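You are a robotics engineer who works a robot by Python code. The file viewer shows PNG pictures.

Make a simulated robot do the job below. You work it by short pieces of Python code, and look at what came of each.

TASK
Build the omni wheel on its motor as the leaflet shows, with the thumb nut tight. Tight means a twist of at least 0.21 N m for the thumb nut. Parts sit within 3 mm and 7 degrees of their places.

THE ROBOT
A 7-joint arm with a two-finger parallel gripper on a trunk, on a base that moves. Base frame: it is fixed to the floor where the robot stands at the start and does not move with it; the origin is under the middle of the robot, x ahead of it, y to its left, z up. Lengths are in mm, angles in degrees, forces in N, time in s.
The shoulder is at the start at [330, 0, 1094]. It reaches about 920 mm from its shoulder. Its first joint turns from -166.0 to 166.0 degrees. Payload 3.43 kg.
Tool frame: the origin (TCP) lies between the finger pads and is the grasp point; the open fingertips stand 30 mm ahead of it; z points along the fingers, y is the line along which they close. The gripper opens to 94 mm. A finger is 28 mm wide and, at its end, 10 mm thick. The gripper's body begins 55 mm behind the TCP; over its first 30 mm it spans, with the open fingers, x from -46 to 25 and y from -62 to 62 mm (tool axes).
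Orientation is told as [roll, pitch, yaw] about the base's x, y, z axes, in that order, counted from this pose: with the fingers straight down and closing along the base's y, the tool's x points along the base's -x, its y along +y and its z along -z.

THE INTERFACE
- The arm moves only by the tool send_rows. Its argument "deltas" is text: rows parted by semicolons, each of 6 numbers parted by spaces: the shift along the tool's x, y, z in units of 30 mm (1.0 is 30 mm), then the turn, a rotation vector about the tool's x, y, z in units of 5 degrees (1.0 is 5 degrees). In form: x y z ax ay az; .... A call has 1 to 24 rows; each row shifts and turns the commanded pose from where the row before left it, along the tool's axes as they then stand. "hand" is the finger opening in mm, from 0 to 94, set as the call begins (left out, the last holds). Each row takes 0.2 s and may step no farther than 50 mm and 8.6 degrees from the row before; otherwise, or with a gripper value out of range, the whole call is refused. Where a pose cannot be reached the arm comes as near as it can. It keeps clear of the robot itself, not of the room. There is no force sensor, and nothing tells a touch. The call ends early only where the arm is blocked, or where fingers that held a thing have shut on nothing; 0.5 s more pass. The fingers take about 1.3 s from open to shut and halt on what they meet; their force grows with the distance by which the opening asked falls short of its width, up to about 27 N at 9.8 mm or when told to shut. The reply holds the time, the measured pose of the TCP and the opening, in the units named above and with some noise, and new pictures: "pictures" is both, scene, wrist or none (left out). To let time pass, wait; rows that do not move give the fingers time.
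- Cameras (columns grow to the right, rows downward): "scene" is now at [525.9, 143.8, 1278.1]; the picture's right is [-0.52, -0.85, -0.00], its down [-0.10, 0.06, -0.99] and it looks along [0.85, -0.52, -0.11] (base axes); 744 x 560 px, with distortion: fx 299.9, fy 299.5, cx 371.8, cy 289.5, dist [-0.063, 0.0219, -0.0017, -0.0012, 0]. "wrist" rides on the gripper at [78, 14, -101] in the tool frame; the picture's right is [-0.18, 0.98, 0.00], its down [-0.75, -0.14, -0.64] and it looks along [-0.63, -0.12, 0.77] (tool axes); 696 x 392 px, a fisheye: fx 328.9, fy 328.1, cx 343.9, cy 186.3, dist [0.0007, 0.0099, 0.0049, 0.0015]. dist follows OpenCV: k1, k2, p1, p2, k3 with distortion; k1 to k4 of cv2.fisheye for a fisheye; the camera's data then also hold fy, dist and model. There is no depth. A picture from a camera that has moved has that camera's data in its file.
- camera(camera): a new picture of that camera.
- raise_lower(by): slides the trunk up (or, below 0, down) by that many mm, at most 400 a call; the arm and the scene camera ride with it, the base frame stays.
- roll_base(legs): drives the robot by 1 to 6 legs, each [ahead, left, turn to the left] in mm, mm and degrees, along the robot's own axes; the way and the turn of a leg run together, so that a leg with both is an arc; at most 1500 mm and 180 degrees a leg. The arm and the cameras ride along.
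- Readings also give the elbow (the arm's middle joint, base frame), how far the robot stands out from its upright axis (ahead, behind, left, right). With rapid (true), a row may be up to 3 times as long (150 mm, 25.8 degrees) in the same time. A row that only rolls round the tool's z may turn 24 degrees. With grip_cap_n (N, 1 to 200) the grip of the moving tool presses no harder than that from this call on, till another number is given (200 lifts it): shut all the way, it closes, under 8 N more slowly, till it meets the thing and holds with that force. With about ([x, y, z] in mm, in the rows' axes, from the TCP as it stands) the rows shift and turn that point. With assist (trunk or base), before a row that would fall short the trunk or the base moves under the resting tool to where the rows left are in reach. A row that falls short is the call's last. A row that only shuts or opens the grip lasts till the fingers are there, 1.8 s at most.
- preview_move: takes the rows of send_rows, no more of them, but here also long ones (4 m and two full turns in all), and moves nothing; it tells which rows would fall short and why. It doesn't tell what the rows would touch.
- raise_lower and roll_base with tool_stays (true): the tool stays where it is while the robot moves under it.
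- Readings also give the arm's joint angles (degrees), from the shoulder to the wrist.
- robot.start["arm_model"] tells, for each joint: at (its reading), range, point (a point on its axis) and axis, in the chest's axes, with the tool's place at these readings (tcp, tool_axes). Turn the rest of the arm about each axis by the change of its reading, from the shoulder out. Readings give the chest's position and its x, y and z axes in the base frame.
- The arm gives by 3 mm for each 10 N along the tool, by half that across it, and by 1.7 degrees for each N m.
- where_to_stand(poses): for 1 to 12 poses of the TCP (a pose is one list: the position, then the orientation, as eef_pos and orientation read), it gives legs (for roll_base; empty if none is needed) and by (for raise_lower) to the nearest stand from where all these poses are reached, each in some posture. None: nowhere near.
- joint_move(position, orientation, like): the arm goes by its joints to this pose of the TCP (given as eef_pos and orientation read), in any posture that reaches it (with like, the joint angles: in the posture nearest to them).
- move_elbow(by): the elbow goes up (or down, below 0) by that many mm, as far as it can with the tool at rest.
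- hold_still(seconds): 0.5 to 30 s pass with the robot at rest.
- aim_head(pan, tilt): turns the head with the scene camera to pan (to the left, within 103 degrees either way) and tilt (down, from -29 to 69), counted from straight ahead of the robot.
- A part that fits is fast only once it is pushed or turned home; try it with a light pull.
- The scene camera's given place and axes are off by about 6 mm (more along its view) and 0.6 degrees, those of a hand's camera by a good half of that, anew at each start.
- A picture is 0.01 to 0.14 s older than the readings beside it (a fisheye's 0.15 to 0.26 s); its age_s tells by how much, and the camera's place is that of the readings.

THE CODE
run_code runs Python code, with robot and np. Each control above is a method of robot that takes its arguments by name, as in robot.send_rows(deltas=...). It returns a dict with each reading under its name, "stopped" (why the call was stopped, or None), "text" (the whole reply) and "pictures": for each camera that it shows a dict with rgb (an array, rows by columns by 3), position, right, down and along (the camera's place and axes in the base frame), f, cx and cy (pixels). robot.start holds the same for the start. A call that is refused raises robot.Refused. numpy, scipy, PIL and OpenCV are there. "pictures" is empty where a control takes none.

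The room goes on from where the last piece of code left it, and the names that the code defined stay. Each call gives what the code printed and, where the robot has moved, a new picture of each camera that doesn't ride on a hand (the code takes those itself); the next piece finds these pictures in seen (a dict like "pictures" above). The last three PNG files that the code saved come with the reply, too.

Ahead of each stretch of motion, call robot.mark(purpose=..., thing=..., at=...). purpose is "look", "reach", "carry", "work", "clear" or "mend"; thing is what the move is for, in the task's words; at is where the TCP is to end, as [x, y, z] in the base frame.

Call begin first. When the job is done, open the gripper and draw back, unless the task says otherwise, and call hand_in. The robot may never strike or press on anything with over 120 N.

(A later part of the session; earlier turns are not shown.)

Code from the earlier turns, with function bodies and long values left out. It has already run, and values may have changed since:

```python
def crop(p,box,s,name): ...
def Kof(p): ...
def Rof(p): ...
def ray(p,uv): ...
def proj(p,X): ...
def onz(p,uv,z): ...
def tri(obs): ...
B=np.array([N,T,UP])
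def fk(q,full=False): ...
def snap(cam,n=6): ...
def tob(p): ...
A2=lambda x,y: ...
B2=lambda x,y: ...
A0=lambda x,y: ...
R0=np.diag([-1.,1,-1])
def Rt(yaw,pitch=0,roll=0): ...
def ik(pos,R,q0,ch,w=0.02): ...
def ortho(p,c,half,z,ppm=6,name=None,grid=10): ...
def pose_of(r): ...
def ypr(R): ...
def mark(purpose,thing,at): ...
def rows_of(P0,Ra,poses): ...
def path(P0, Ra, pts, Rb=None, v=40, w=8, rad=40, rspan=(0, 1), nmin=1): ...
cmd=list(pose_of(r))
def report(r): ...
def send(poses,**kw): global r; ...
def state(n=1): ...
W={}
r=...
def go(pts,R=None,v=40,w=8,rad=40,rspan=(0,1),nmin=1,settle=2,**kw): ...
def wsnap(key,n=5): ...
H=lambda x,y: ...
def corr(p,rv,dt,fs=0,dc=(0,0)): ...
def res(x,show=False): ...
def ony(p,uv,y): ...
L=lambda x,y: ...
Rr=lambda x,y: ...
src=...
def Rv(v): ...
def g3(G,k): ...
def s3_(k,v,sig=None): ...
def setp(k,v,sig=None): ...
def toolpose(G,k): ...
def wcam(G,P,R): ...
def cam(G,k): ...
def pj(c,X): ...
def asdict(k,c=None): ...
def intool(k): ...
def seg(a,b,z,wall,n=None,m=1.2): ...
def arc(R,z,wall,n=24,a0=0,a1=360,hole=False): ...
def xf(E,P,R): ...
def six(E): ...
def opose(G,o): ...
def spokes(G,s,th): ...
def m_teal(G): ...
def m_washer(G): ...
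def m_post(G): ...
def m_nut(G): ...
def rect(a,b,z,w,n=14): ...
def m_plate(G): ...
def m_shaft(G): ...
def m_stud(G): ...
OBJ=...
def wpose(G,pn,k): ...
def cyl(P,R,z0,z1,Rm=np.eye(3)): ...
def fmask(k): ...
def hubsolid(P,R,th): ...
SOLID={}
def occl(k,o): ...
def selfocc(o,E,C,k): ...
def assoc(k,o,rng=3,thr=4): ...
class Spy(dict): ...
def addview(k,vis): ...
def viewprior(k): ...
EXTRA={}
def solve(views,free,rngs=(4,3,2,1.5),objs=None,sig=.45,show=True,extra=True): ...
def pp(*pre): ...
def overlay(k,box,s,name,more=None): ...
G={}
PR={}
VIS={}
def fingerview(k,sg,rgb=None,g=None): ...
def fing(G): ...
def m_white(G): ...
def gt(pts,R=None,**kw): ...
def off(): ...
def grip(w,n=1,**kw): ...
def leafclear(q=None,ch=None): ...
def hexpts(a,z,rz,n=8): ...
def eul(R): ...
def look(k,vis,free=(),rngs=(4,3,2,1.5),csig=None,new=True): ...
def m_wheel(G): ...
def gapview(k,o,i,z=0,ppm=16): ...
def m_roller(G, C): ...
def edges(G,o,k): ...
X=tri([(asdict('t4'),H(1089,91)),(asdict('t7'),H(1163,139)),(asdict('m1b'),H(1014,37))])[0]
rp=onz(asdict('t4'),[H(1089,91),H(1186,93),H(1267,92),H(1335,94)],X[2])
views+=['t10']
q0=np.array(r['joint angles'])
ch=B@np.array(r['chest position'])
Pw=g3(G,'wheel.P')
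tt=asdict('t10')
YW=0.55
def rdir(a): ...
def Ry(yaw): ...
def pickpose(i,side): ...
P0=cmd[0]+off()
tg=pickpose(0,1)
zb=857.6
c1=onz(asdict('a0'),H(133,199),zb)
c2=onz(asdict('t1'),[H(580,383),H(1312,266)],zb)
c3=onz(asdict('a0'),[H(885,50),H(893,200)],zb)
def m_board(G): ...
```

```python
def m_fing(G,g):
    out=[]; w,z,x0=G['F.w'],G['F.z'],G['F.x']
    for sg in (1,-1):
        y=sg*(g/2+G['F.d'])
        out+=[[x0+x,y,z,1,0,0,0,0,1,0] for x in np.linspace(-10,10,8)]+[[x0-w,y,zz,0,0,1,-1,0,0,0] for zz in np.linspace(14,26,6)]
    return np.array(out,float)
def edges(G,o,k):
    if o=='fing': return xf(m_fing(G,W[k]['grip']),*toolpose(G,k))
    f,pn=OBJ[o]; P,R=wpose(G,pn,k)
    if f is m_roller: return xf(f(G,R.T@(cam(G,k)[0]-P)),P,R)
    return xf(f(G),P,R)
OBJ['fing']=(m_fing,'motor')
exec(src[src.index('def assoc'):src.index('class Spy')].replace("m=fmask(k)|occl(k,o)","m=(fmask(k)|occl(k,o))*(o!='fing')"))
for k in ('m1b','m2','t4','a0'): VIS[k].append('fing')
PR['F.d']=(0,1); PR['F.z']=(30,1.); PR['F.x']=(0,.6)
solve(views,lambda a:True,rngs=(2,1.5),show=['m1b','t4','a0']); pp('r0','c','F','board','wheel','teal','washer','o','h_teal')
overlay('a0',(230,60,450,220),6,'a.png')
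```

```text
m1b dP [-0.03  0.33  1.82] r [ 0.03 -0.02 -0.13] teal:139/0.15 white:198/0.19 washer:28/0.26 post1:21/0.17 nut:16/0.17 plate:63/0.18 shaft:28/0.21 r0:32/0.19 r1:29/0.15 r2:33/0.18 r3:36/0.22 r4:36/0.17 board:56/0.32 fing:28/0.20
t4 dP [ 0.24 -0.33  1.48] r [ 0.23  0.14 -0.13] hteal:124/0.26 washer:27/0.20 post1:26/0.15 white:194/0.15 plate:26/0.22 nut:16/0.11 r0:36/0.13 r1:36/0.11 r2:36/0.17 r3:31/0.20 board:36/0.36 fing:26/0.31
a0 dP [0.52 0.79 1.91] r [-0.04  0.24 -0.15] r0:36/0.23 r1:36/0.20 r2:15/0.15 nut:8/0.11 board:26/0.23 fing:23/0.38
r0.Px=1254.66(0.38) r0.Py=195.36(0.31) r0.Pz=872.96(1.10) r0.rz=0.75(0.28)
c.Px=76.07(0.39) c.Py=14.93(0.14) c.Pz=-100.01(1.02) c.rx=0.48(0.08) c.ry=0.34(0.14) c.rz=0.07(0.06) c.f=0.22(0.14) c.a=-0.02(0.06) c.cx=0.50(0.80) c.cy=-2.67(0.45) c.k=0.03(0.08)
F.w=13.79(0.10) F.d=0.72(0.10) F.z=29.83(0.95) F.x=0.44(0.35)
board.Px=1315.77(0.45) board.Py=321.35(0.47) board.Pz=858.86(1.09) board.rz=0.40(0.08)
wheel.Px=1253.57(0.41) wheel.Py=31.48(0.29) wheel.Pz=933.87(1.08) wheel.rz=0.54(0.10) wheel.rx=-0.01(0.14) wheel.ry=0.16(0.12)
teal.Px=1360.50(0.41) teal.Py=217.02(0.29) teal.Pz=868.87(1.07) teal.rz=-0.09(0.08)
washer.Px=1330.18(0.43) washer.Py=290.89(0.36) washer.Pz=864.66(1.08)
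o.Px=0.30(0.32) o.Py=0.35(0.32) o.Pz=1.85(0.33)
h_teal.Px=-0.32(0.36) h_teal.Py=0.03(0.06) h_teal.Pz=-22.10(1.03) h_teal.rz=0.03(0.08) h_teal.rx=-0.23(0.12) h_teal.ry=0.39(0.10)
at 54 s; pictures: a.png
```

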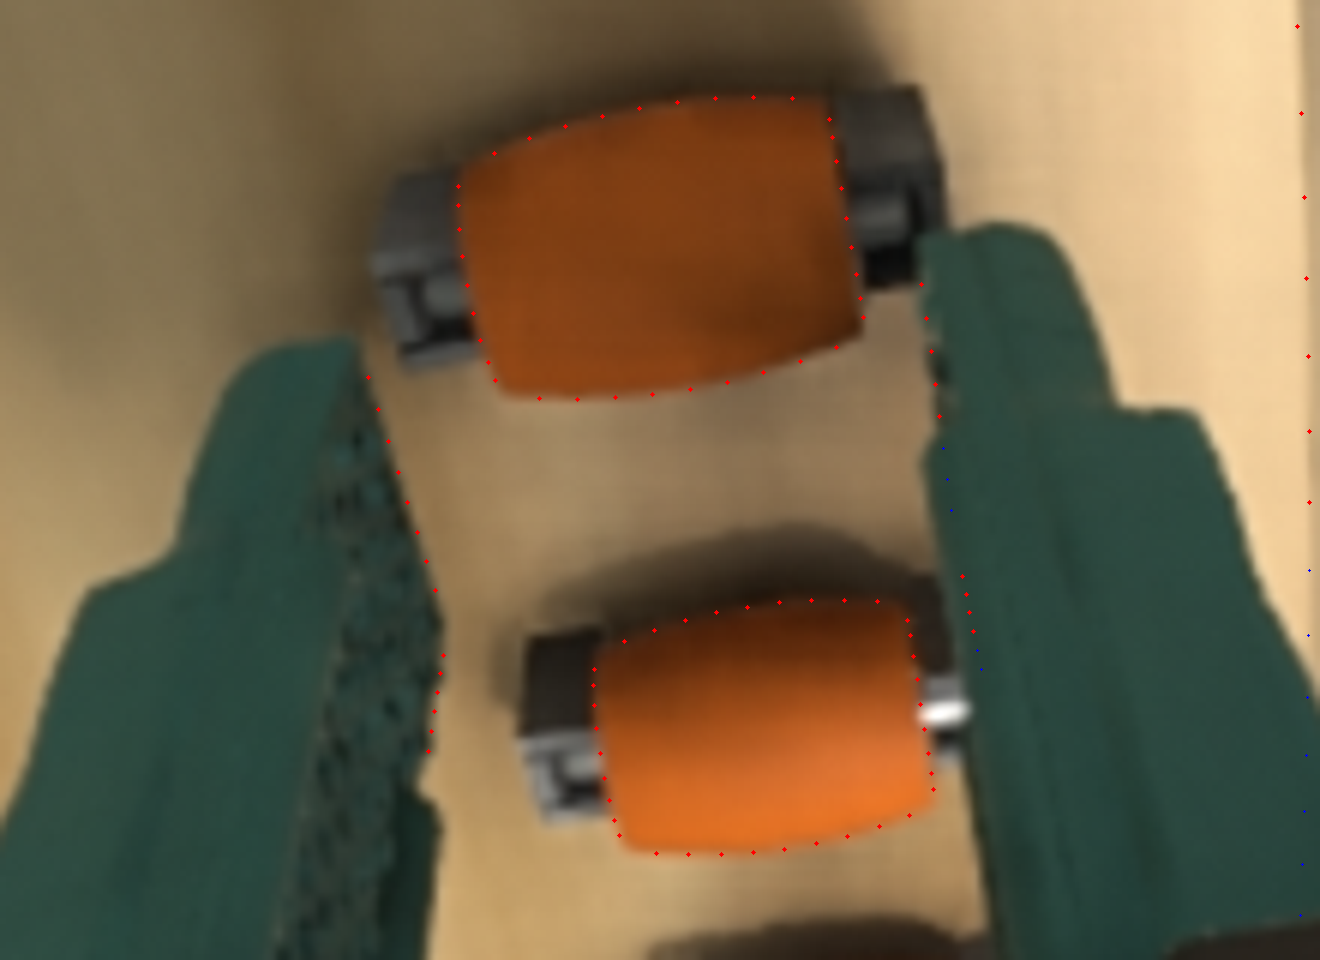

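```python
PR['F.z']=(30,.05)
solve(views,lambda a:True,rngs=(1.5,),show=False)
def pickpose(i,side): return g3(G,'r%d.P'%i)+side*7*rdir(90+YW)+[0,0,30+4.4]
gt(pickpose(0,1),Rv([0,-.2,0])@Rt(90.7),v=8,settle=0)
grip(0)
def held_roller(i,side):
    n='h_r%d'%i; OBJ[n]=(m_roller,n); s3_(n+'.P',[-7*side,0,-34.4]); setp(n+'.rz',90,1.); setp(n+'.rx',0,1.)
    def sol(k,n=n):
        P,R=wpose(G,n,k); return [cyl(P,12,-15,15,R@Rv([0,90,0]))]
    SOLID[n]=(sol,['fing']); return n
held_roller(0,1)
look('a1',['h_r0','r1','r2','board'],['h_r0'])
print(wpose(G,'h_r0','a1')[0]-g3(G,'r0.P'))
overlay('a1',(230,60,450,220),6,'a.png')
```

```text
t 55.1 P [1252.53  202.31  905.9 ] rpy [ 0.   0.  90.8] | err [-1.54  0.73  0.63] [ 0.2 -0.   0.1] grip 40.2 stop None
   q [41.5, 85.1, -117.4, 114.8, 73.1, -67.6, -13.1] elbow [1091.  -71. 1248.] chest [ 794.72  148.48 1296.  ]
t 56.1 P [1252.8   202.23  906.1 ] rpy [ 0.1  0.  90.8] | err [-1.27  0.65  0.83] [ 0.3 -0.   0.1] grip 28.9 stop None
   q [41.5, 85.2, -117.3, 114.7, 73.2, -67.7, -13.2] elbow [1091.  -71. 1248.] chest [ 794.72  148.48 1296.  ]
   a1 cam [1240.92  123.19 1007.5 ] in tool [  78.86   13.17 -101.38] in cmd [  78.22   13.76 -102.27] fk [ 1.96 -0.99  1.8 ]
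a1 dP [-0.05  0.68  1.7 ] r [-0.02  0.29  0.11] h_r0:20/0.22 r1:25/0.20 board:26/0.25
h_r0.Px=-7.07(0.26) h_r0.Py=0.09(0.14) h_r0.Pz=-34.15(0.51) h_r0.rz=90.38(0.55) h_r0.rx=-0.12(0.88)
[-0.68 -0.2   0.05]
at 56 s; pictures: scene, a.png
```

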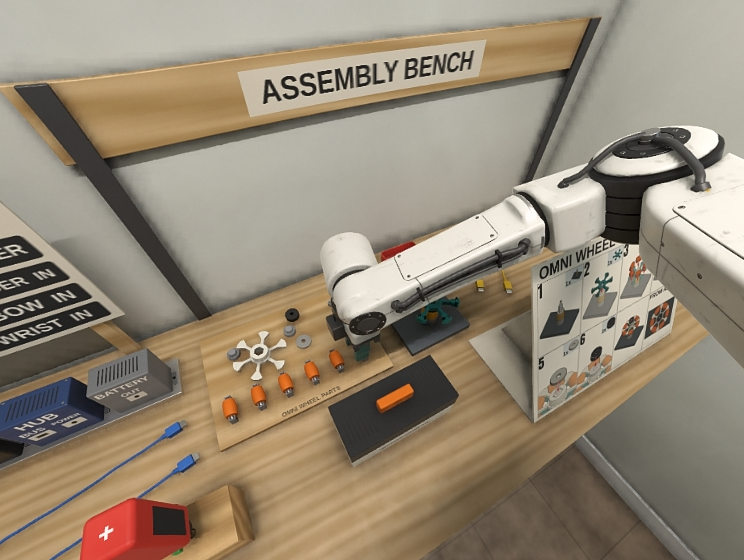

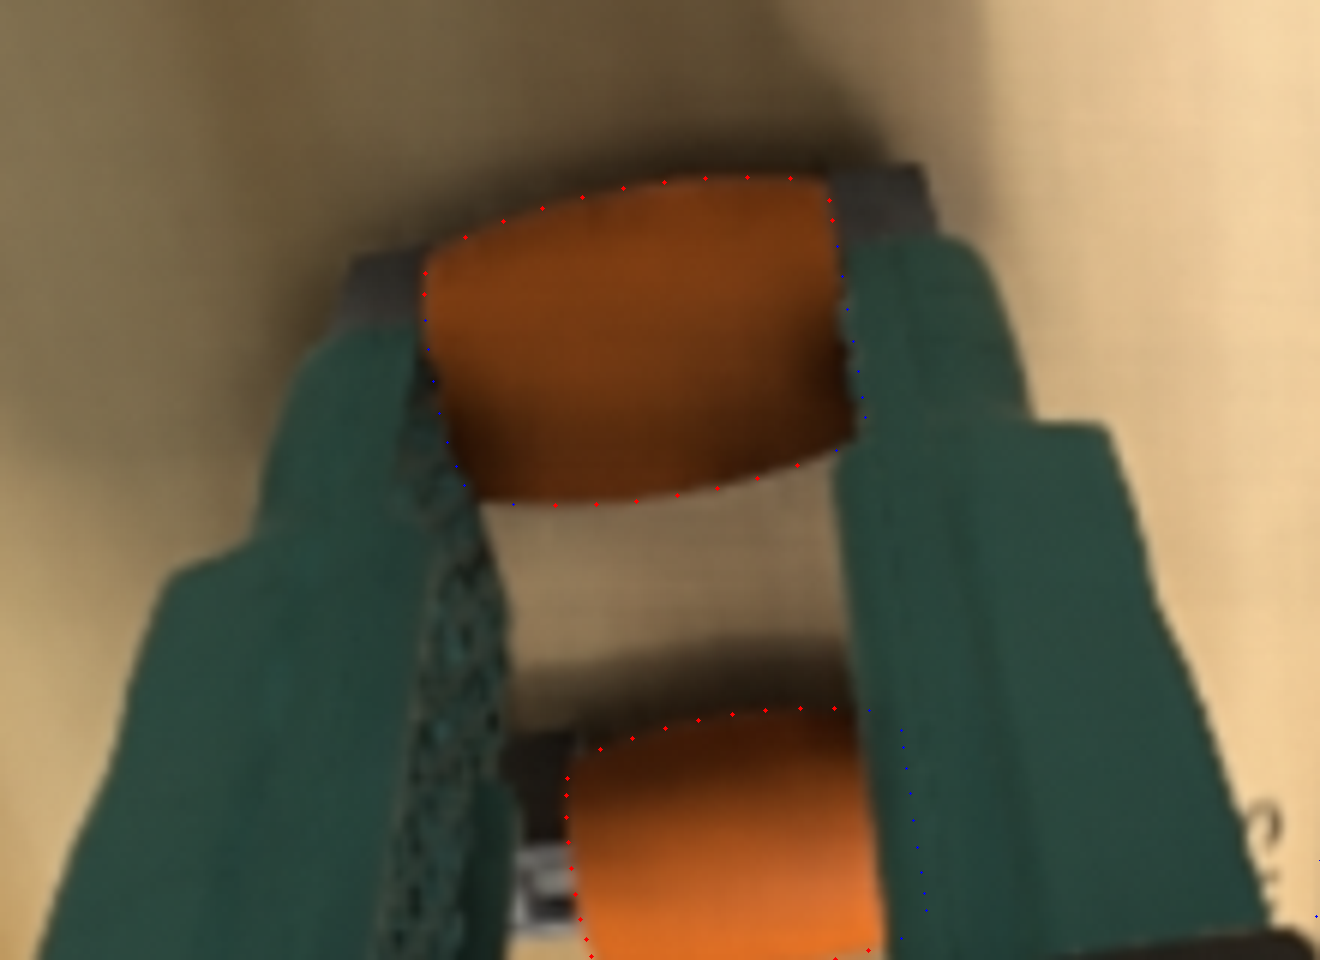

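```python
def placepose(n,gap,yaw,dz=0):
    Pw,Rw=opose(G,'wheel'); X=Pw+Rv([0,0,G['wheel.rz']])@(44*rdir(gap))+[0,0,-3+dz]
    return X-Rv([0,0,yaw+G['wheel.rz']])@g3(G,n+'.P')
def relroller(n,k,gap):
    Pw,Rw=opose(G,'wheel'); P,R=wpose(G,n,k); Rg=Rw@Rv([0,0,gap]); d=Rg.T@(P-Pw); a=Rg.T@R[:,0]; a=a*np.sign(a[1])
    print('   roller in gap frame (u,v,z)',d,'skew',np.degrees(a[[0,2]]))
tg=placepose('h_r0',90,90); P0=cmd[0]+off()
mark('carry','roller 1',tg)
gt([(P0[0],P0[1],1005),(tg[0],tg[1],1010),tg+[0,0,19]],Rv([0,-.2,0])@Rt(90.55),v=30,rad=[(85,60),(40,20)])
look('a2',['h_r0','wheel','plate','stud','board','r1'],['h_r0','wheel'])
relroller('h_r0','a2',90)
overlay('a2',(0,0,696,392),2,'a.png')
```

```text
t 58.4 P [1252.28   82.01  983.  ] rpy [ 0.   0.  90.8] | err [-0.95  0.13  0.85] [ 0.2  -0.    0.25] grip 28.9 stop None
   q [57.4, 94.6, -111.3, 120.0, 83.1, -69.3, -27.9] elbow [1023. -144. 1308.] chest [ 794.88  149.24 1292.2 ]
   a2 cam [1240.38    5.12 1083.7 ] in tool [  76.71   12.97 -100.7 ] in cmd [  76.63   13.23 -101.6 ] fk [1.8  0.12 0.09]
a2 dP [-0.47  0.58  1.41] r [-0.01  0.22  0.23] h_r0:16/0.16 wheel:70/0.24 plate:21/0.21 stud:16/0.55 board:11/0.35 r1:10/0.23
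h_r0.Px=-6.12(0.33) h_r0.Py=0.13(0.45) h_r0.Pz=-35.76(0.64) h_r0.rz=90.13(0.64) h_r0.rx=-0.07(0.92)
wheel.Px=1253.27(0.09) wheel.Py=31.13(0.11) wheel.Pz=934.15(0.30) wheel.rz=0.49(0.09) wheel.rx=-0.03(0.18) wheel.ry=0.01(0.17)
   roller in gap frame (u,v,z) [45.2   0.19 13.66] skew [-0.42 -0.07]
at 58 s; pictures: scene, a.png
```

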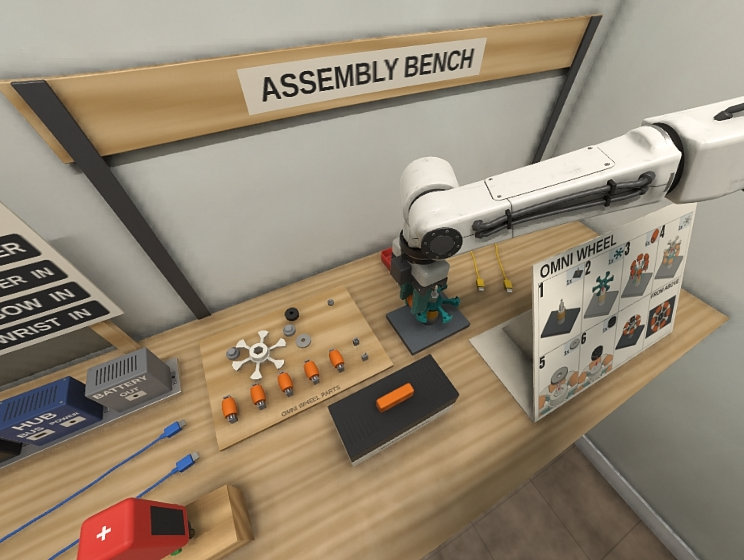

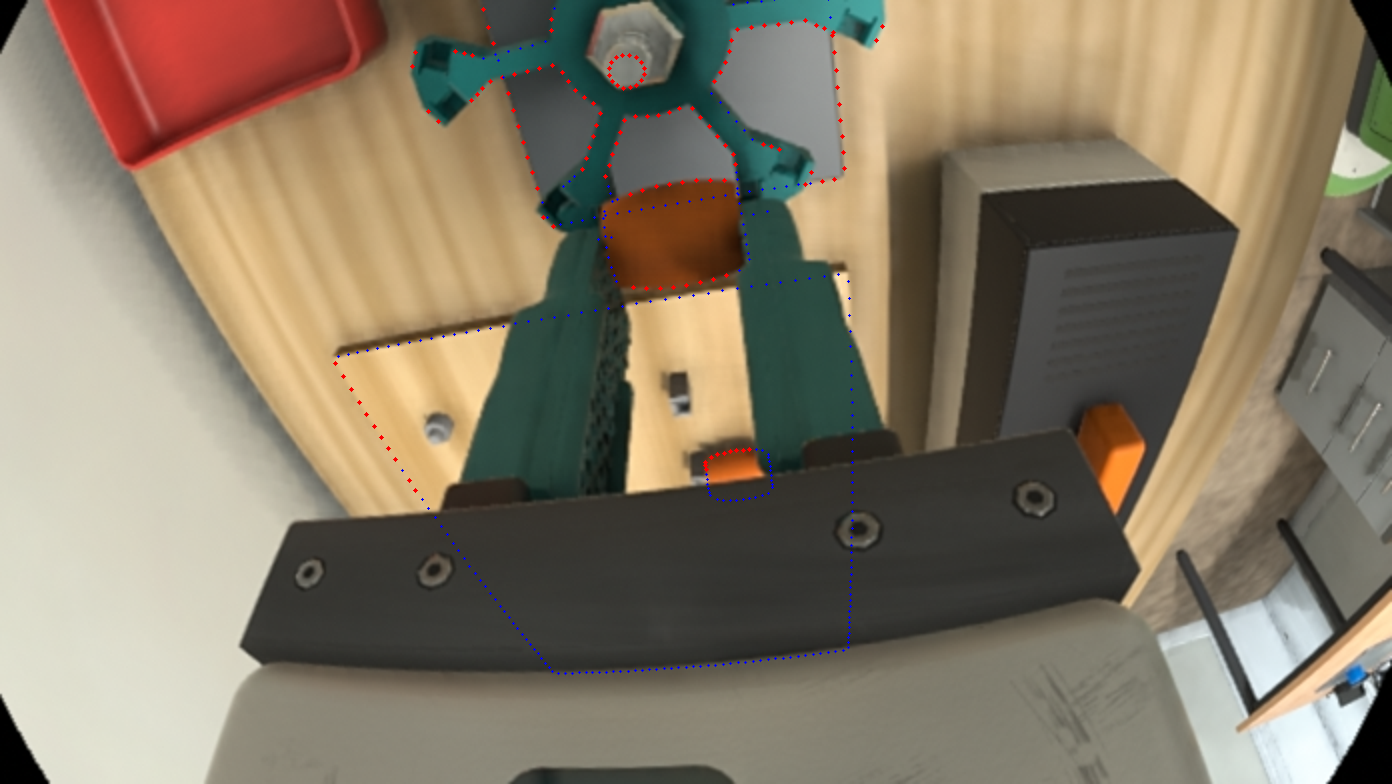

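```python
def fixheld(i,k):
    n='h_r%d'%i; P,R=toolpose(G,k); X=(R@R0).T@(g3(G,'r%d.P'%i)-P); setp(n+'.Pz',X[2],.1); G[n+'.Px']=X[0]; setp(n+'.Py',.05,.1); setp(n+'.rz',90,.3); setp(n+'.rx',0,.3); print('   held',X)
fixheld(0,'a1'); views+=['a2']
solve(views,lambda a:True,rngs=(2,1.5),show=['a2']); pp('c','h_r0','wheel')
relroller('h_r0','a2',90)
tg=placepose('h_r0',90,90)
gt([tg+[0,0,14],tg+[0,0,.2]],Rv([0,-.2,0])@Rt(90.35),v=5,rad=3,rspan=(0,.3))
look('a3',['h_r0','wheel','plate','stud','board'],['h_r0'],csig=2)
relroller('h_r0','a3',90)
overlay('a3',(180,0,480,180),5,'a.png')
```

```text
held [ -6.88  -0.6  -34.2 ]
a2 dP [-0.22  0.73  1.07] r [0.02 0.23 0.24] h_r0:15/0.24 wheel:71/0.21 plate:20/0.20 stud:16/0.81 board:11/0.24 r1:10/0.11
c.Px=75.83(0.29) c.Py=14.98(0.13) c.Pz=-100.06(0.38) c.rx=0.49(0.08) c.ry=0.30(0.13) c.rz=0.07(0.06) c.f=0.16(0.11) c.a=-0.04(0.06) c.cx=0.33(0.74) c.cy=-2.64(0.43) c.k=0.07(0.07)
h_r0.Px=-6.64(0.30) h_r0.Py=0.06(0.10) h_r0.Pz=-34.22(0.10) h_r0.rz=90.04(0.28) h_r0.rx=-0.02(0.30)
wheel.Px=1253.54(0.30) wheel.Py=31.48(0.26) wheel.Pz=934.04(0.47) wheel.rz=0.51(0.09) wheel.rx=-0.02(0.13) wheel.ry=0.16(0.11)
   roller in gap frame (u,v,z) [44.5   0.15 14.97] skew [-0.32 -0.15]
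t 60.1 P [1254.14   80.85  965.4 ] rpy [-0.1  0.  90.4] | err [ 0.78 -0.54  1.01] [ 0.1  -0.    0.05] grip 28.9 stop None
   q [57.0, 92.8, -112.9, 119.1, 80.9, -68.7, -27.2] elbow [1026. -141. 1294.] chest [ 794.88  149.24 1292.2 ]
   a3 cam [1238.33    4.94 1065.9 ] in tool [  75.8    16.17 -100.53] in cmd [  76.36   15.14 -101.56] fk [-0.05  1.85  0.58]
a3 dP [-0.28  0.9   1.38] r [ 0.03  0.2  -0.05] h_r0:16/0.26 wheel:68/0.32 plate:19/0.20 stud:13/0.26 board:10/0.06
h_r0.Px=-6.65(0.08) h_r0.Py=0.06(0.10) h_r0.Pz=-34.22(0.10) h_r0.rz=90.05(0.27) h_r0.rx=-0.02(0.29)
   roller in gap frame (u,v,z) [44.17  0.08 -2.47] skew [ 0.16 -0.18]
at 60 s; pictures: scene, a.png
```

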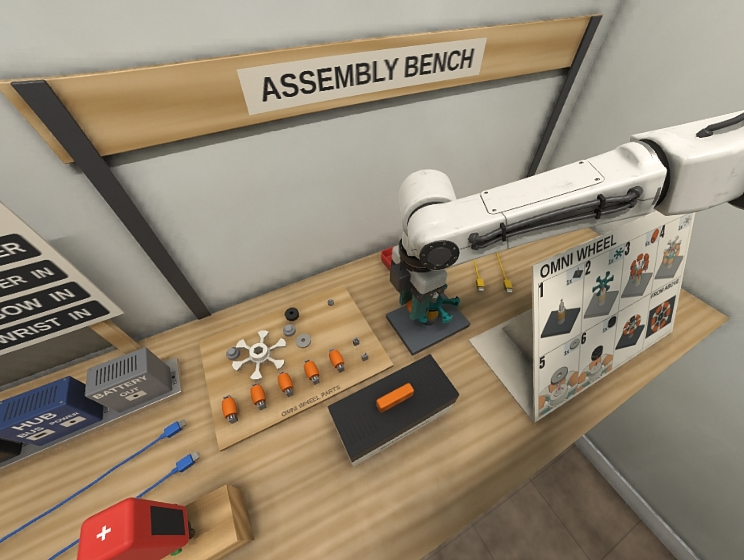

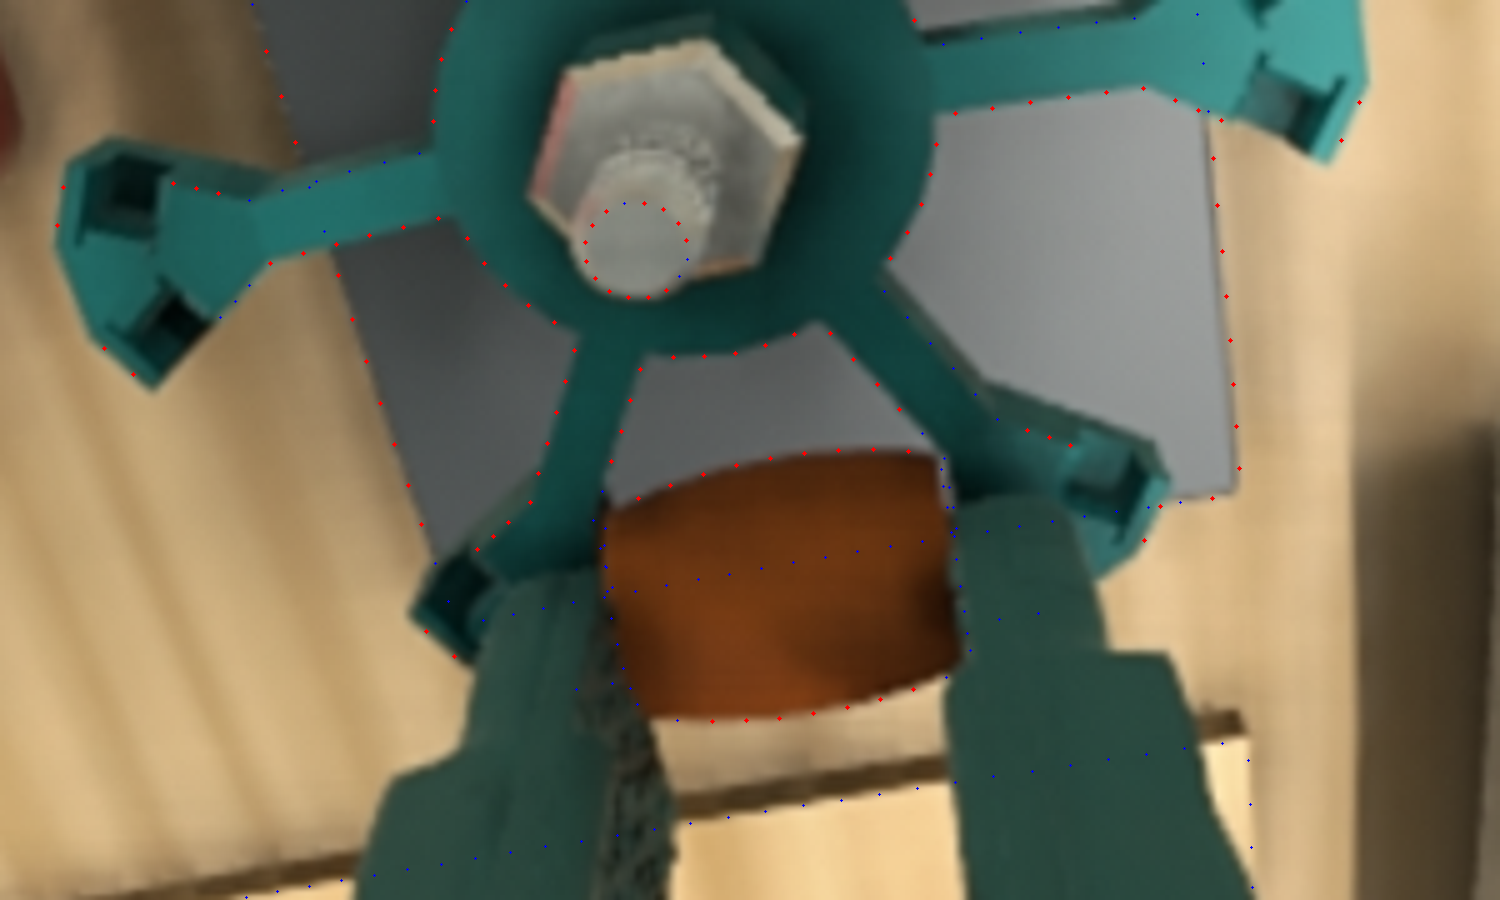

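```python
P0=cmd[0]+off()
mark('clear','roller 1',P0+[0,0,22])
grip(35)
gt(P0+[0,0,22],v=14,settle=1)
def seated(i,gap):
    n='s%d'%i; OBJ[n]=(m_roller,n); Pw,Rw=opose(G,'wheel'); s3_(n+'.P',Pw+Rw@(44*rdir(gap)+[0,0,-3])); setp(n+'.rz',gap+90+G['wheel.rz'],2); PR[n+'.Pz']=(G[n+'.Pz'],2)
    def sol(k,n=n):
        P,R=wpose(G,n,k); return [cyl(P,12,-15,15,R@Rv([0,90,0]))]
    SOLID[n]=(sol,['fing','stud']+['h_r%d'%j for j in range(6)]); return n
SOLID['wheel']=(SOLID['wheel'][0],['stud','fing']+['s%d'%j for j in range(6)]+['h_r%d'%j for j in range(6)])
seated(0,90); PR['wheel.rx']=(0,2); PR['wheel.ry']=(0,2)
WH0={a:G[a] for a in G if a.startswith('wheel.')}
look('a4',['s0','wheel','plate','board'],['s0','wheel'])
relroller('s0','a4',90)
overlay('a4',(180,0,480,180),5,'a.png')
```

```text
t 61.0 P [1254.37   80.85  965.1 ] rpy [-0.1  0.  90.4] | err [ 1.01 -0.54  0.71] [ 0.1  -0.    0.05] grip 34.7 stop None
   q [57.0, 92.7, -112.9, 119.0, 80.9, -68.7, -27.3] elbow [1025. -144. 1295.] chest [ 794.88  149.24 1292.2 ]
t 61.9 P [1253.84   82.27  987.2 ] rpy [-0.1  0.  90.4] | err [0.48 0.88 0.81] [ 0.1  -0.    0.05] grip 34.7 stop None
   q [57.5, 94.7, -111.1, 120.0, 83.3, -69.4, -27.5] elbow [1024. -144. 1312.] chest [ 793.7   148.05 1294.4 ]
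   a4 cam [1239.74    3.99 1087.8 ] in tool [  78.18   14.47 -100.63] in cmd [  77.32   13.74 -101.46] fk [-0.63 -1.97 -0.37]
a4 dP [-0.11  0.08  1.43] r [0.03 0.14 0.02] s0:36/0.21 wheel:66/0.22 plate:20/0.25 board:9/0.39
s0.Px=1253.49(0.14) s0.Py=76.01(0.35) s0.Pz=929.82(0.51) s0.rz=180.91(0.47)
wheel.Px=1253.54(0.14) wheel.Py=31.56(0.28) wheel.Pz=934.05(0.37) wheel.rz=0.73(0.12) wheel.rx=-0.29(0.51) wheel.ry=-0.02(0.38)
   roller in gap frame (u,v,z) [44.47 -0.51 -4.01] skew [-0.18  0.01]
at 62 s; pictures: scene, a.png
```

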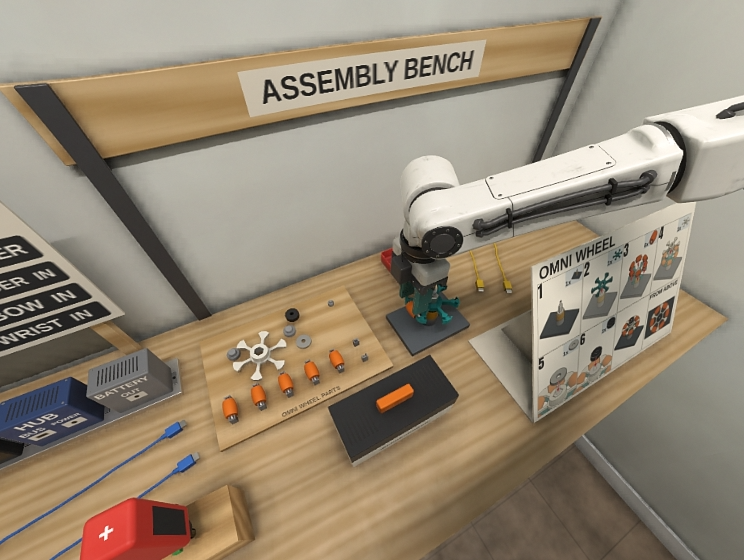

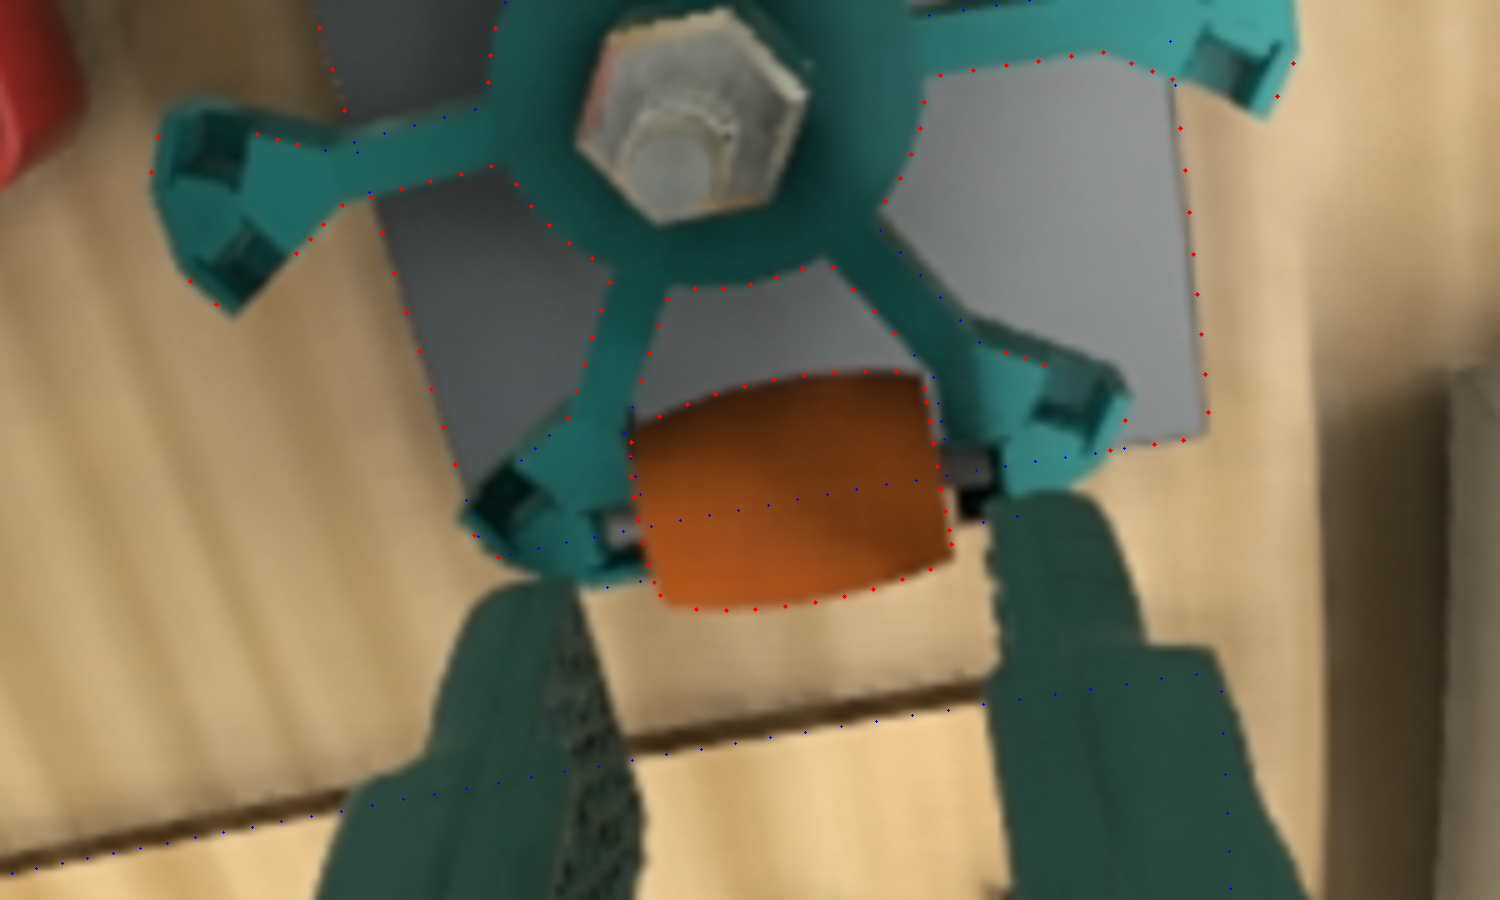

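```python
G.update(WH0); PR['wheel.rx']=(0,.2); PR['wheel.ry']=(0,.2)
OFFP=np.array([.2,.7,1.75]); OFFW=np.array([-.2,.6,1.4])
def gto(pts,R,o,**kw):
    if np.isscalar(pts[0]): pts=[pts]
    return go([np.array(q,float)-o for q in pts],R,**kw)
def RY(yaw): return Rv([0,-.2,0])@Rt(yaw)
def pick(i,side,via,rad,rspan=(0,.85)):
    tg=pickpose(i,side); mark('reach','roller %d'%(i+1),tg)
    gto(via+[tg],RY(90.55),OFFP,v=35,w=8.4,rad=rad,rspan=rspan,settle=1,hand=40)
    k='p%d'%i; vis=['r%d'%j for j in range(i,min(i+3,6))]+['board']
    look(k,vis,['r%d'%i]); e=pickpose(i,side)-g3(G,k+'.P'); print('   pick err',e)
    if abs(e[2])>.7 or abs(e[0])>.9 or abs(e[1])>1.2: gt(pickpose(i,side),settle=0)
    grip(0); n=held_roller(i,side); k2='g%d'%i
    if not 27.5<r['gripper_width']<30: raise RuntimeError('grip')
    look(k2,[n]+vis[1:],[n]); fixheld(i,k2)
    solve([k2],lambda a:a.startswith(n),rngs=(2,1.5),show=False); pp(n)
for i in range(6): PR['r%d.Pz'%i]=(G['r%d.Pz'%i],.08); PR['r%d.Py'%i]=(G['r%d.Py'%i],.3)
tg=pickpose(1,-1)
pick(1,-1,[(tg[0],tg[1],1000)],[(130,75)])
P0=cmd[0]+off(); tg=placepose('h_r1',-90,90); mark('carry','roller 2',tg)
gto([(P0[0],P0[1],1035),(tg[0],tg[1],1035),tg+[0,0,19]],RY(90.4),OFFW,v=35,rad=[(115,100),(30,30)])
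SEAT=['s0']
look('h1',['h_r1','wheel','plate','board']+SEAT,['h_r1'])
relroller('h_r1','h1',-90); print(leafclear())
overlay('h1',(0,0,696,392),2,'a.png')
```

```text
t 64.0 P [1255.23  241.12  906.6 ] rpy [ 0.   0.  90.4] | err [1.14 1.44 0.73] [ 0.2  -0.   -0.15] grip 39.9 stop None
   q [36.6, 84.4, -116.3, 113.4, 73.5, -68.6, -9.2] elbow [1108.  -42. 1243.] chest [ 793.65  148.14 1294.7 ]
   p1 cam [1241.5   164.28 1008.  ] in tool [  76.74   14.27 -101.4 ] in cmd [  75.28   12.96 -102.18] fk [-1.23 -1.79  0.2 ]
p1 dP [0.93 0.97 1.18] r [-0.02  0.32 -0.31] r1:36/0.21 r2:27/0.45 board:42/0.32
r1.Px=1254.27(0.09) r1.Py=247.18(0.12) r1.Pz=873.21(0.04) r1.rz=0.22(0.42)
   pick err [-0.68 -0.47  0.56]
t 64.8 P [1255.16  240.18  907.3 ] rpy [ 0.   0.  90.9] | err [1.07 0.5  1.43] [ 0.2  -0.    0.35] grip 28.9 stop None
   q [36.5, 84.5, -116.3, 113.4, 73.7, -68.6, -9.7] elbow [1107.  -44. 1240.] chest [ 793.65  148.14 1294.7 ]
   g1 cam [1242.14  161.79 1007.8 ] in tool [  78.18   14.25 -100.5 ] in cmd [  77.78   12.34 -101.97] fk [-1.45 -0.43 -0.16]
g1 dP [0.93 0.83 2.24] r [0.04 0.29 0.2 ] h_r1:16/0.23 r2:17/0.36 board:47/0.27
h_r1.Px=6.66(0.41) h_r1.Py=0.40(0.49) h_r1.Pz=-35.02(0.67) h_r1.rz=90.16(0.68) h_r1.rx=-0.09(0.90)
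   held [  6.65   0.61 -34.9 ]
h_r1.Px=6.62(0.09) h_r1.Py=0.06(0.10) h_r1.Pz=-34.91(0.10) h_r1.rz=90.02(0.28) h_r1.rx=-0.00(0.29)
t 67.9 P [1254.12  -19.85  983.8 ] rpy [-0.2  0.  90.9] | err [-0.13 -0.11  0.25] [-0.  -0.   0.5] grip 28.9 stop None
   q [66.9, 93.9, -110.7, 114.3, 84.8, -69.5, -43.2] elbow [ 970. -178. 1309.] chest [ 793.61  148.   1294.5 ]
   h1 cam [1240.94  -97.31 1085.5 ] in tool [  77.24   14.04 -101.75] in cmd [  77.47   13.5  -102.  ] fk [ 0.15 -1.59 -0.03]
h1 dP [0.66 0.32 1.22] r [0.   0.01 0.45] h_r1:16/0.45 wheel:27/0.39 plate:25/0.36 s0:12/1.21
h_r1.Px=6.77(0.10) h_r1.Py=0.05(0.10) h_r1.Pz=-34.88(0.10) h_r1.rz=89.96(0.29) h_r1.rx=0.02(0.29)
   roller in gap frame (u,v,z) [44.15  0.91 15.84] skew [-0.3   0.33]
102.0
at 68 s; pictures: scene, a.png
```

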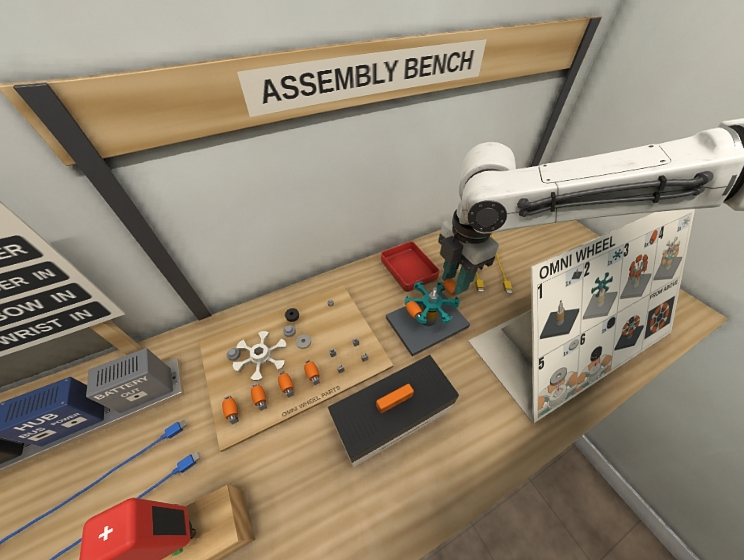

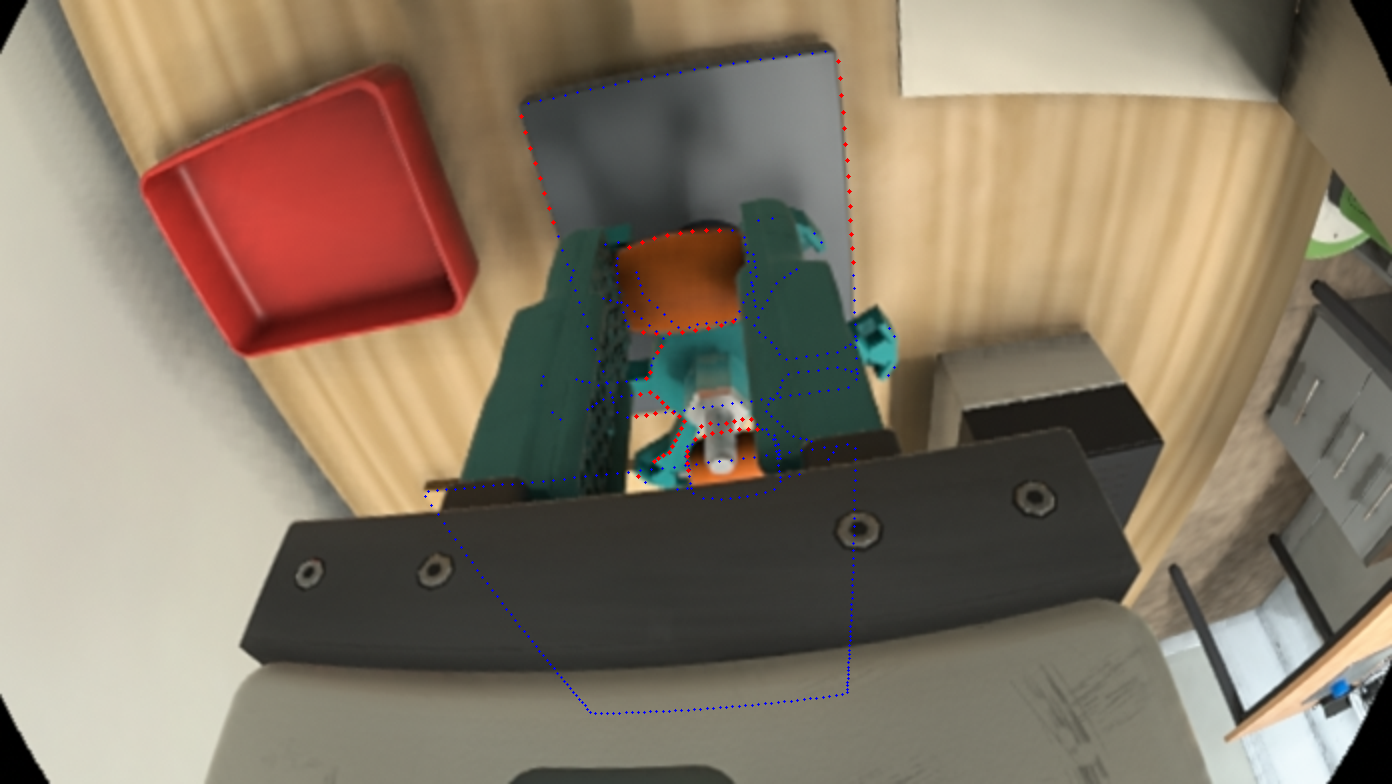

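```python
look('h1',['h_r1','wheel','plate','stud'],['h_r1'],new=False)
relroller('h_r1','h1',-90)
def lower(i,gap,yaw,vis):
    n='h_r%d'%i; k='h%d'%i; tg=placepose(n,gap,yaw); rz=G[k+'.rz']
    gt([tg+[0,0,14],tg+[0,0,-.1]],RY(yaw+G['wheel.rz']-.6*rz),v=5,rad=3,rspan=(0,.3))
    look('l%d'%i,[n]+vis,[n],csig=2); relroller(n,'l%d'%i,gap); print('leaf',leafclear())
lower(1,-90,90,['wheel','plate','stud'])
overlay('l1',(220,20,500,260),4,'a.png')
```

```text
h1 dP [0.69 0.38 1.31] r [-0.    0.02  0.44] h_r1:16/0.46 wheel:23/0.33 plate:25/0.36 stud:8/0.17
h_r1.Px=6.77(0.10) h_r1.Py=0.05(0.10) h_r1.Pz=-34.88(0.10) h_r1.rz=89.97(0.29) h_r1.rx=0.02(0.29)
   roller in gap frame (u,v,z) [44.09  0.93 15.92] skew [-0.3   0.33]
t 69.6 P [1252.39  -18.96  965.9 ] rpy [-0.1  0.  90.3] | err [-0.95  0.71  1.39] [ 0.1  -0.    0.05] grip 28.9 stop None
   q [66.6, 92.0, -112.3, 113.6, 82.5, -68.7, -42.3] elbow [ 972. -181. 1296.] chest [ 793.61  148.   1294.5 ]
   l1 cam [1239.09  -96.81 1065.8 ] in tool [ 77.79  13.54 -99.92] in cmd [  77.09   14.23 -101.34] fk [ 0.89 -1.33 -0.76]
l1 dP [0.05 0.35 1.49] r [-0.09  0.05  0.12] h_r1:16/0.50 wheel:25/0.46 plate:47/0.22
h_r1.Px=6.81(0.11) h_r1.Py=0.04(0.10) h_r1.Pz=-34.89(0.10) h_r1.rz=89.93(0.28) h_r1.rx=0.04(0.29)
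   roller in gap frame (u,v,z) [44.04 -0.52 -2.95] skew [0.23 0.27]
leaf 85.0
at 70 s; pictures: scene, a.png
```

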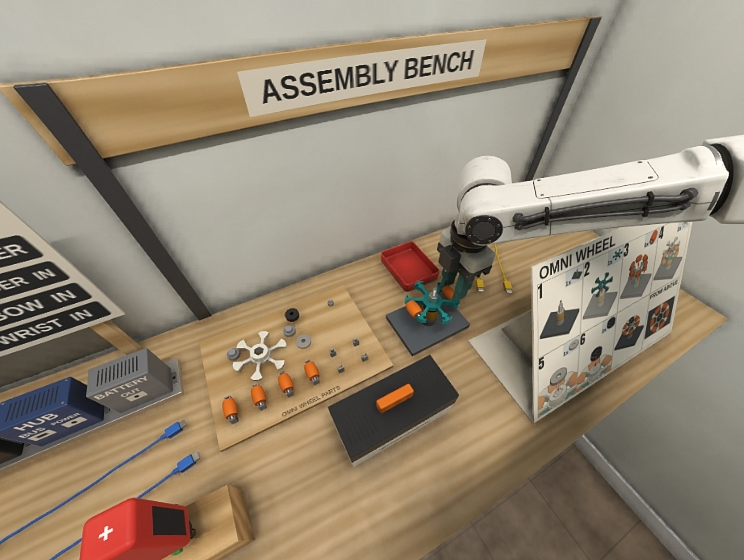

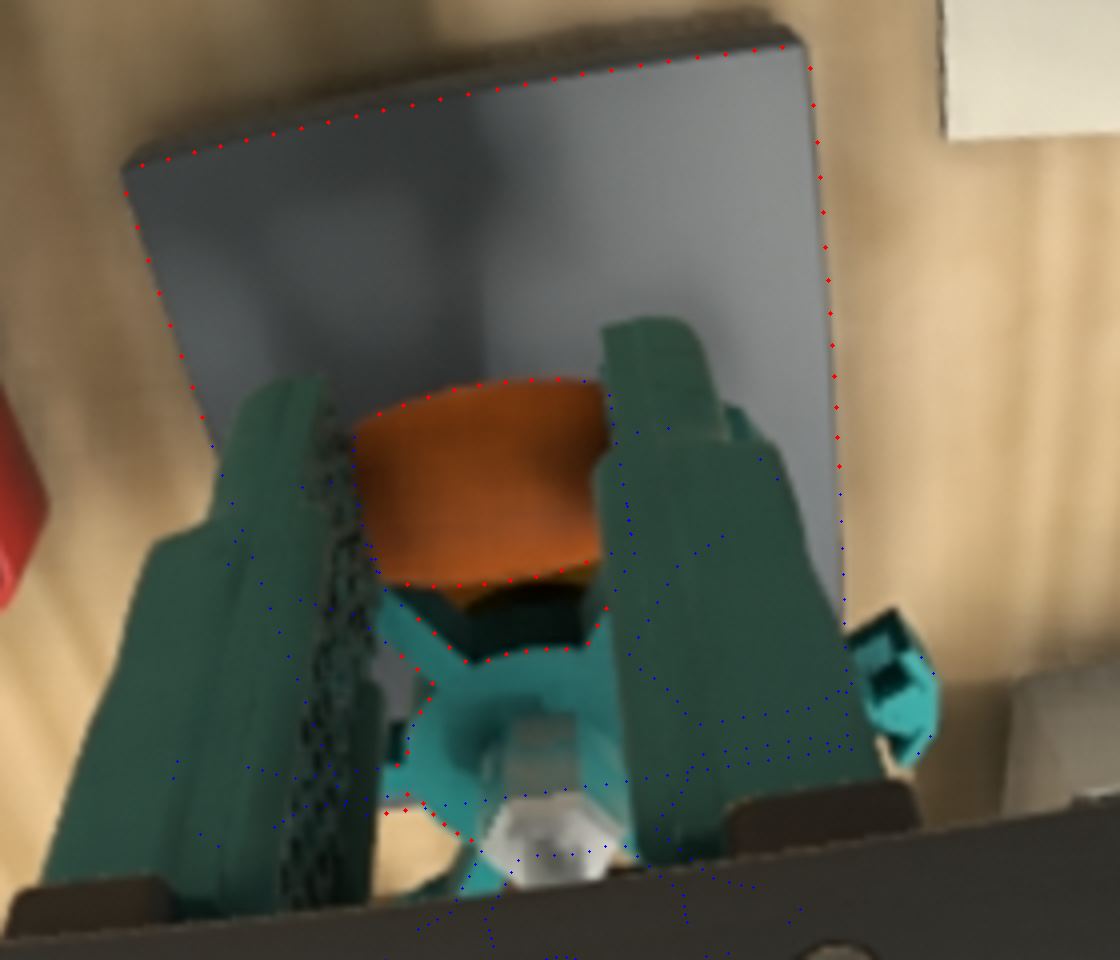

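```python
def release(i,gap,z):
    P0=cmd[0]+off(); mark('clear','roller %d'%(i+1),(P0[0],P0[1],z))
    grip(35); gt((P0[0],P0[1],z),v=25,settle=1)
    SEAT.append(seated(i,gap)); GAPS[i]=gap; PR['wheel.rx']=(0,2); PR['wheel.ry']=(0,2)
    look('u%d'%i,SEAT+['wheel','plate'],['s%d'%i,'wheel']); relroller('s%d'%i,'u%d'%i,gap)
    overlay('u%d'%i,(180,0,500,240),4,'b.png'); WH.update({a:G[a] for a in WH0})
    G.update(WH0); PR['wheel.rx']=(0,.2); PR['wheel.ry']=(0,.2)
    if abs(G['s%d.Pz'%i]-G['wheel.Pz']+3.3)>1.8: raise RuntimeError('not seated?')
GAPS={0:90}; WH={}
SOLID['stud']=(SOLID['stud'][0],['hteal','hteal2']+['h_r%d'%j for j in range(6)])
release(1,-90,1012)
tg=pickpose(2,1)
pick(2,1,[(tg[0],tg[1],1030)],[(190,105)])
OFFW=np.array([.05,.5,1.35])
P0=cmd[0]+off(); tg=placepose('h_r2',150,150); mark('carry','roller 3',tg)
gto([(P0[0],P0[1],1015),(tg[0],tg[1],1020),tg+[0,0,19]],RY(150.4),OFFW,v=35,w=8.4,rad=[(95,100),(40,20)],rspan=(.15,.88))
look('h2',['h_r2','wheel','plate']+SEAT,['h_r2'])
relroller('h_r2','h2',150); print(leafclear())
overlay('h2',(0,0,696,392),2,'a.png')
```

```text
t 70.8 P [1252.57  -18.86  965.5 ] rpy [-0.1  0.  90.3] | err [-0.78  0.8   0.99] [ 0.1  -0.    0.05] grip 34.9 stop None
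   q [66.6, 91.9, -112.3, 113.6, 82.5, -68.7, -42.4] elbow [ 973. -175. 1295.] chest [ 793.61  148.   1294.5 ]
t 71.8 P [1252.67  -19.26 1011.7 ] rpy [-0.1  0.  90.3] | err [-0.68  0.4   1.19] [ 0.1  -0.    0.05] grip 34.9 stop None
   q [67.6, 97.1, -107.9, 115.9, 88.5, -70.8, -42.9] elbow [ 969. -176. 1323.] chest [ 794.48  148.92 1290.4 ]
   u1 cam [1238.13  -95.85 1112.2 ] in tool [  76.52   14.77 -100.53] in cmd [  76.13   15.19 -101.74] fk [ 1.49 -0.59 -0.34]
u1 dP [-0.19  0.76  1.17] r [0.02 0.04 0.08] s0:33/0.33 s1:36/0.22 wheel:61/0.19 plate:28/0.24
s1.Px=1253.58(0.13) s1.Py=-13.06(0.36) s1.Pz=931.96(0.63) s1.rz=-0.08(0.54)
wheel.Px=1253.82(0.14) wheel.Py=30.91(0.53) wheel.Pz=933.98(0.75) wheel.rz=-0.02(0.22) wheel.rx=-0.25(0.36) wheel.ry=-0.05(0.63)
   roller in gap frame (u,v,z) [43.96 -0.23 -2.2 ] skew [ 0.06 -0.05]
t 75.0 P [1254.29  307.21  906.9 ] rpy [ 0.   0.1 90.8] | err [0.62 1.5  1.04] [0.2  0.1  0.25] grip 39.9 stop None
   q [27.9, 83.2, -114.2, 110.1, 74.5, -70.1, -4.4] elbow [1135.    8. 1236.] chest [ 794.24  149.81 1293.5 ]
   p2 cam [1240.55  228.9  1008.4 ] in tool [  78.3    14.83 -101.36] in cmd [  76.69   13.5  -102.59] fk [-0.38  0.02  0.8 ]
p2 dP [-0.02  1.54  4.38] r [-0.08  0.27  0.16] r2:36/0.27 r3:36/0.24 board:29/0.35
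r2.Px=1253.92(0.09) r2.Py=299.62(0.11) r2.Pz=873.21(0.04) r2.rz=0.75(0.42)
   pick err [ 0.21 -0.64 -2.63]
t 75.3 P [1254.51  305.74  906.4 ] rpy [-0.1  0.  90.8] | err [0.63 0.67 3.17] [ 0.1  -0.    0.25] grip 39.9 stop None
   q [28.0, 83.1, -114.3, 110.1, 74.2, -70.0, -4.5] elbow [1133.    8. 1233.] chest [ 793.93  149.75 1293.6 ]
t 76.3 P [1254.06  305.73  906.4 ] rpy [ 0.   0.1 90.8] | err [0.18 0.66 3.17] [0.2  0.1  0.25] grip 28.9 stop None
   q [27.9, 83.1, -114.3, 110.1, 74.4, -70.1, -4.5] elbow [1133.    7. 1232.] chest [ 793.84  149.71 1293.6 ]
   g2 cam [1239.52  227.21 1006.1 ] in tool [ 78.48  15.64 -99.56] in cmd [  77.72   14.75 -102.92] fk [-1.15  1.24  0.32]
g2 dP [-0.23  1.53  3.25] r [-0.06  0.22  0.21] h_r2:20/0.15 r3:25/0.25 board:33/0.31
h_r2.Px=-7.22(0.26) h_r2.Py=0.10(0.14) h_r2.Pz=-33.54(0.51) h_r2.rz=90.04(0.54) h_r2.rx=0.14(0.88)
   held [ -6.96  -0.2  -33.28]
h_r2.Px=-7.34(0.08) h_r2.Py=0.08(0.07) h_r2.Pz=-33.29(0.10) h_r2.rz=89.99(0.26) h_r2.rx=0.01(0.29)
t 79.4 P [1207.83   56.56  981.9 ] rpy [ -0.1   0.2 150.5] | err [-1.01  0.24 -0.08] [-0.    0.03  0.1 ] grip 28.9 stop None
   q [64.2, 96.6, -114.1, 127.9, 79.8, -66.9, -86.1] elbow [ 988. -169. 1321.] chest [ 795.03  148.53 1293.7 ]
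   h2 cam [1269.25    6.43 1082.9 ] in tool [  78.5    13.21 -100.75] in cmd [  77.48   13.36 -100.71] fk [1.97 0.34 0.26]
h2 dP [-0.6   0.61  0.89] r [-0.01 -0.02  0.15] h_r2:20/0.40 wheel:63/0.50 plate:15/0.18 s0:33/0.73
h_r2.Px=-7.19(0.08) h_r2.Py=0.08(0.08) h_r2.Pz=-33.29(0.10) h_r2.rz=89.99(0.27) h_r2.rx=-0.03(0.29)
   roller in gap frame (u,v,z) [44.69  0.19 15.46] skew [-0.03 -0.23]
110.0
at 79 s; pictures: scene, b.png, a.png
```

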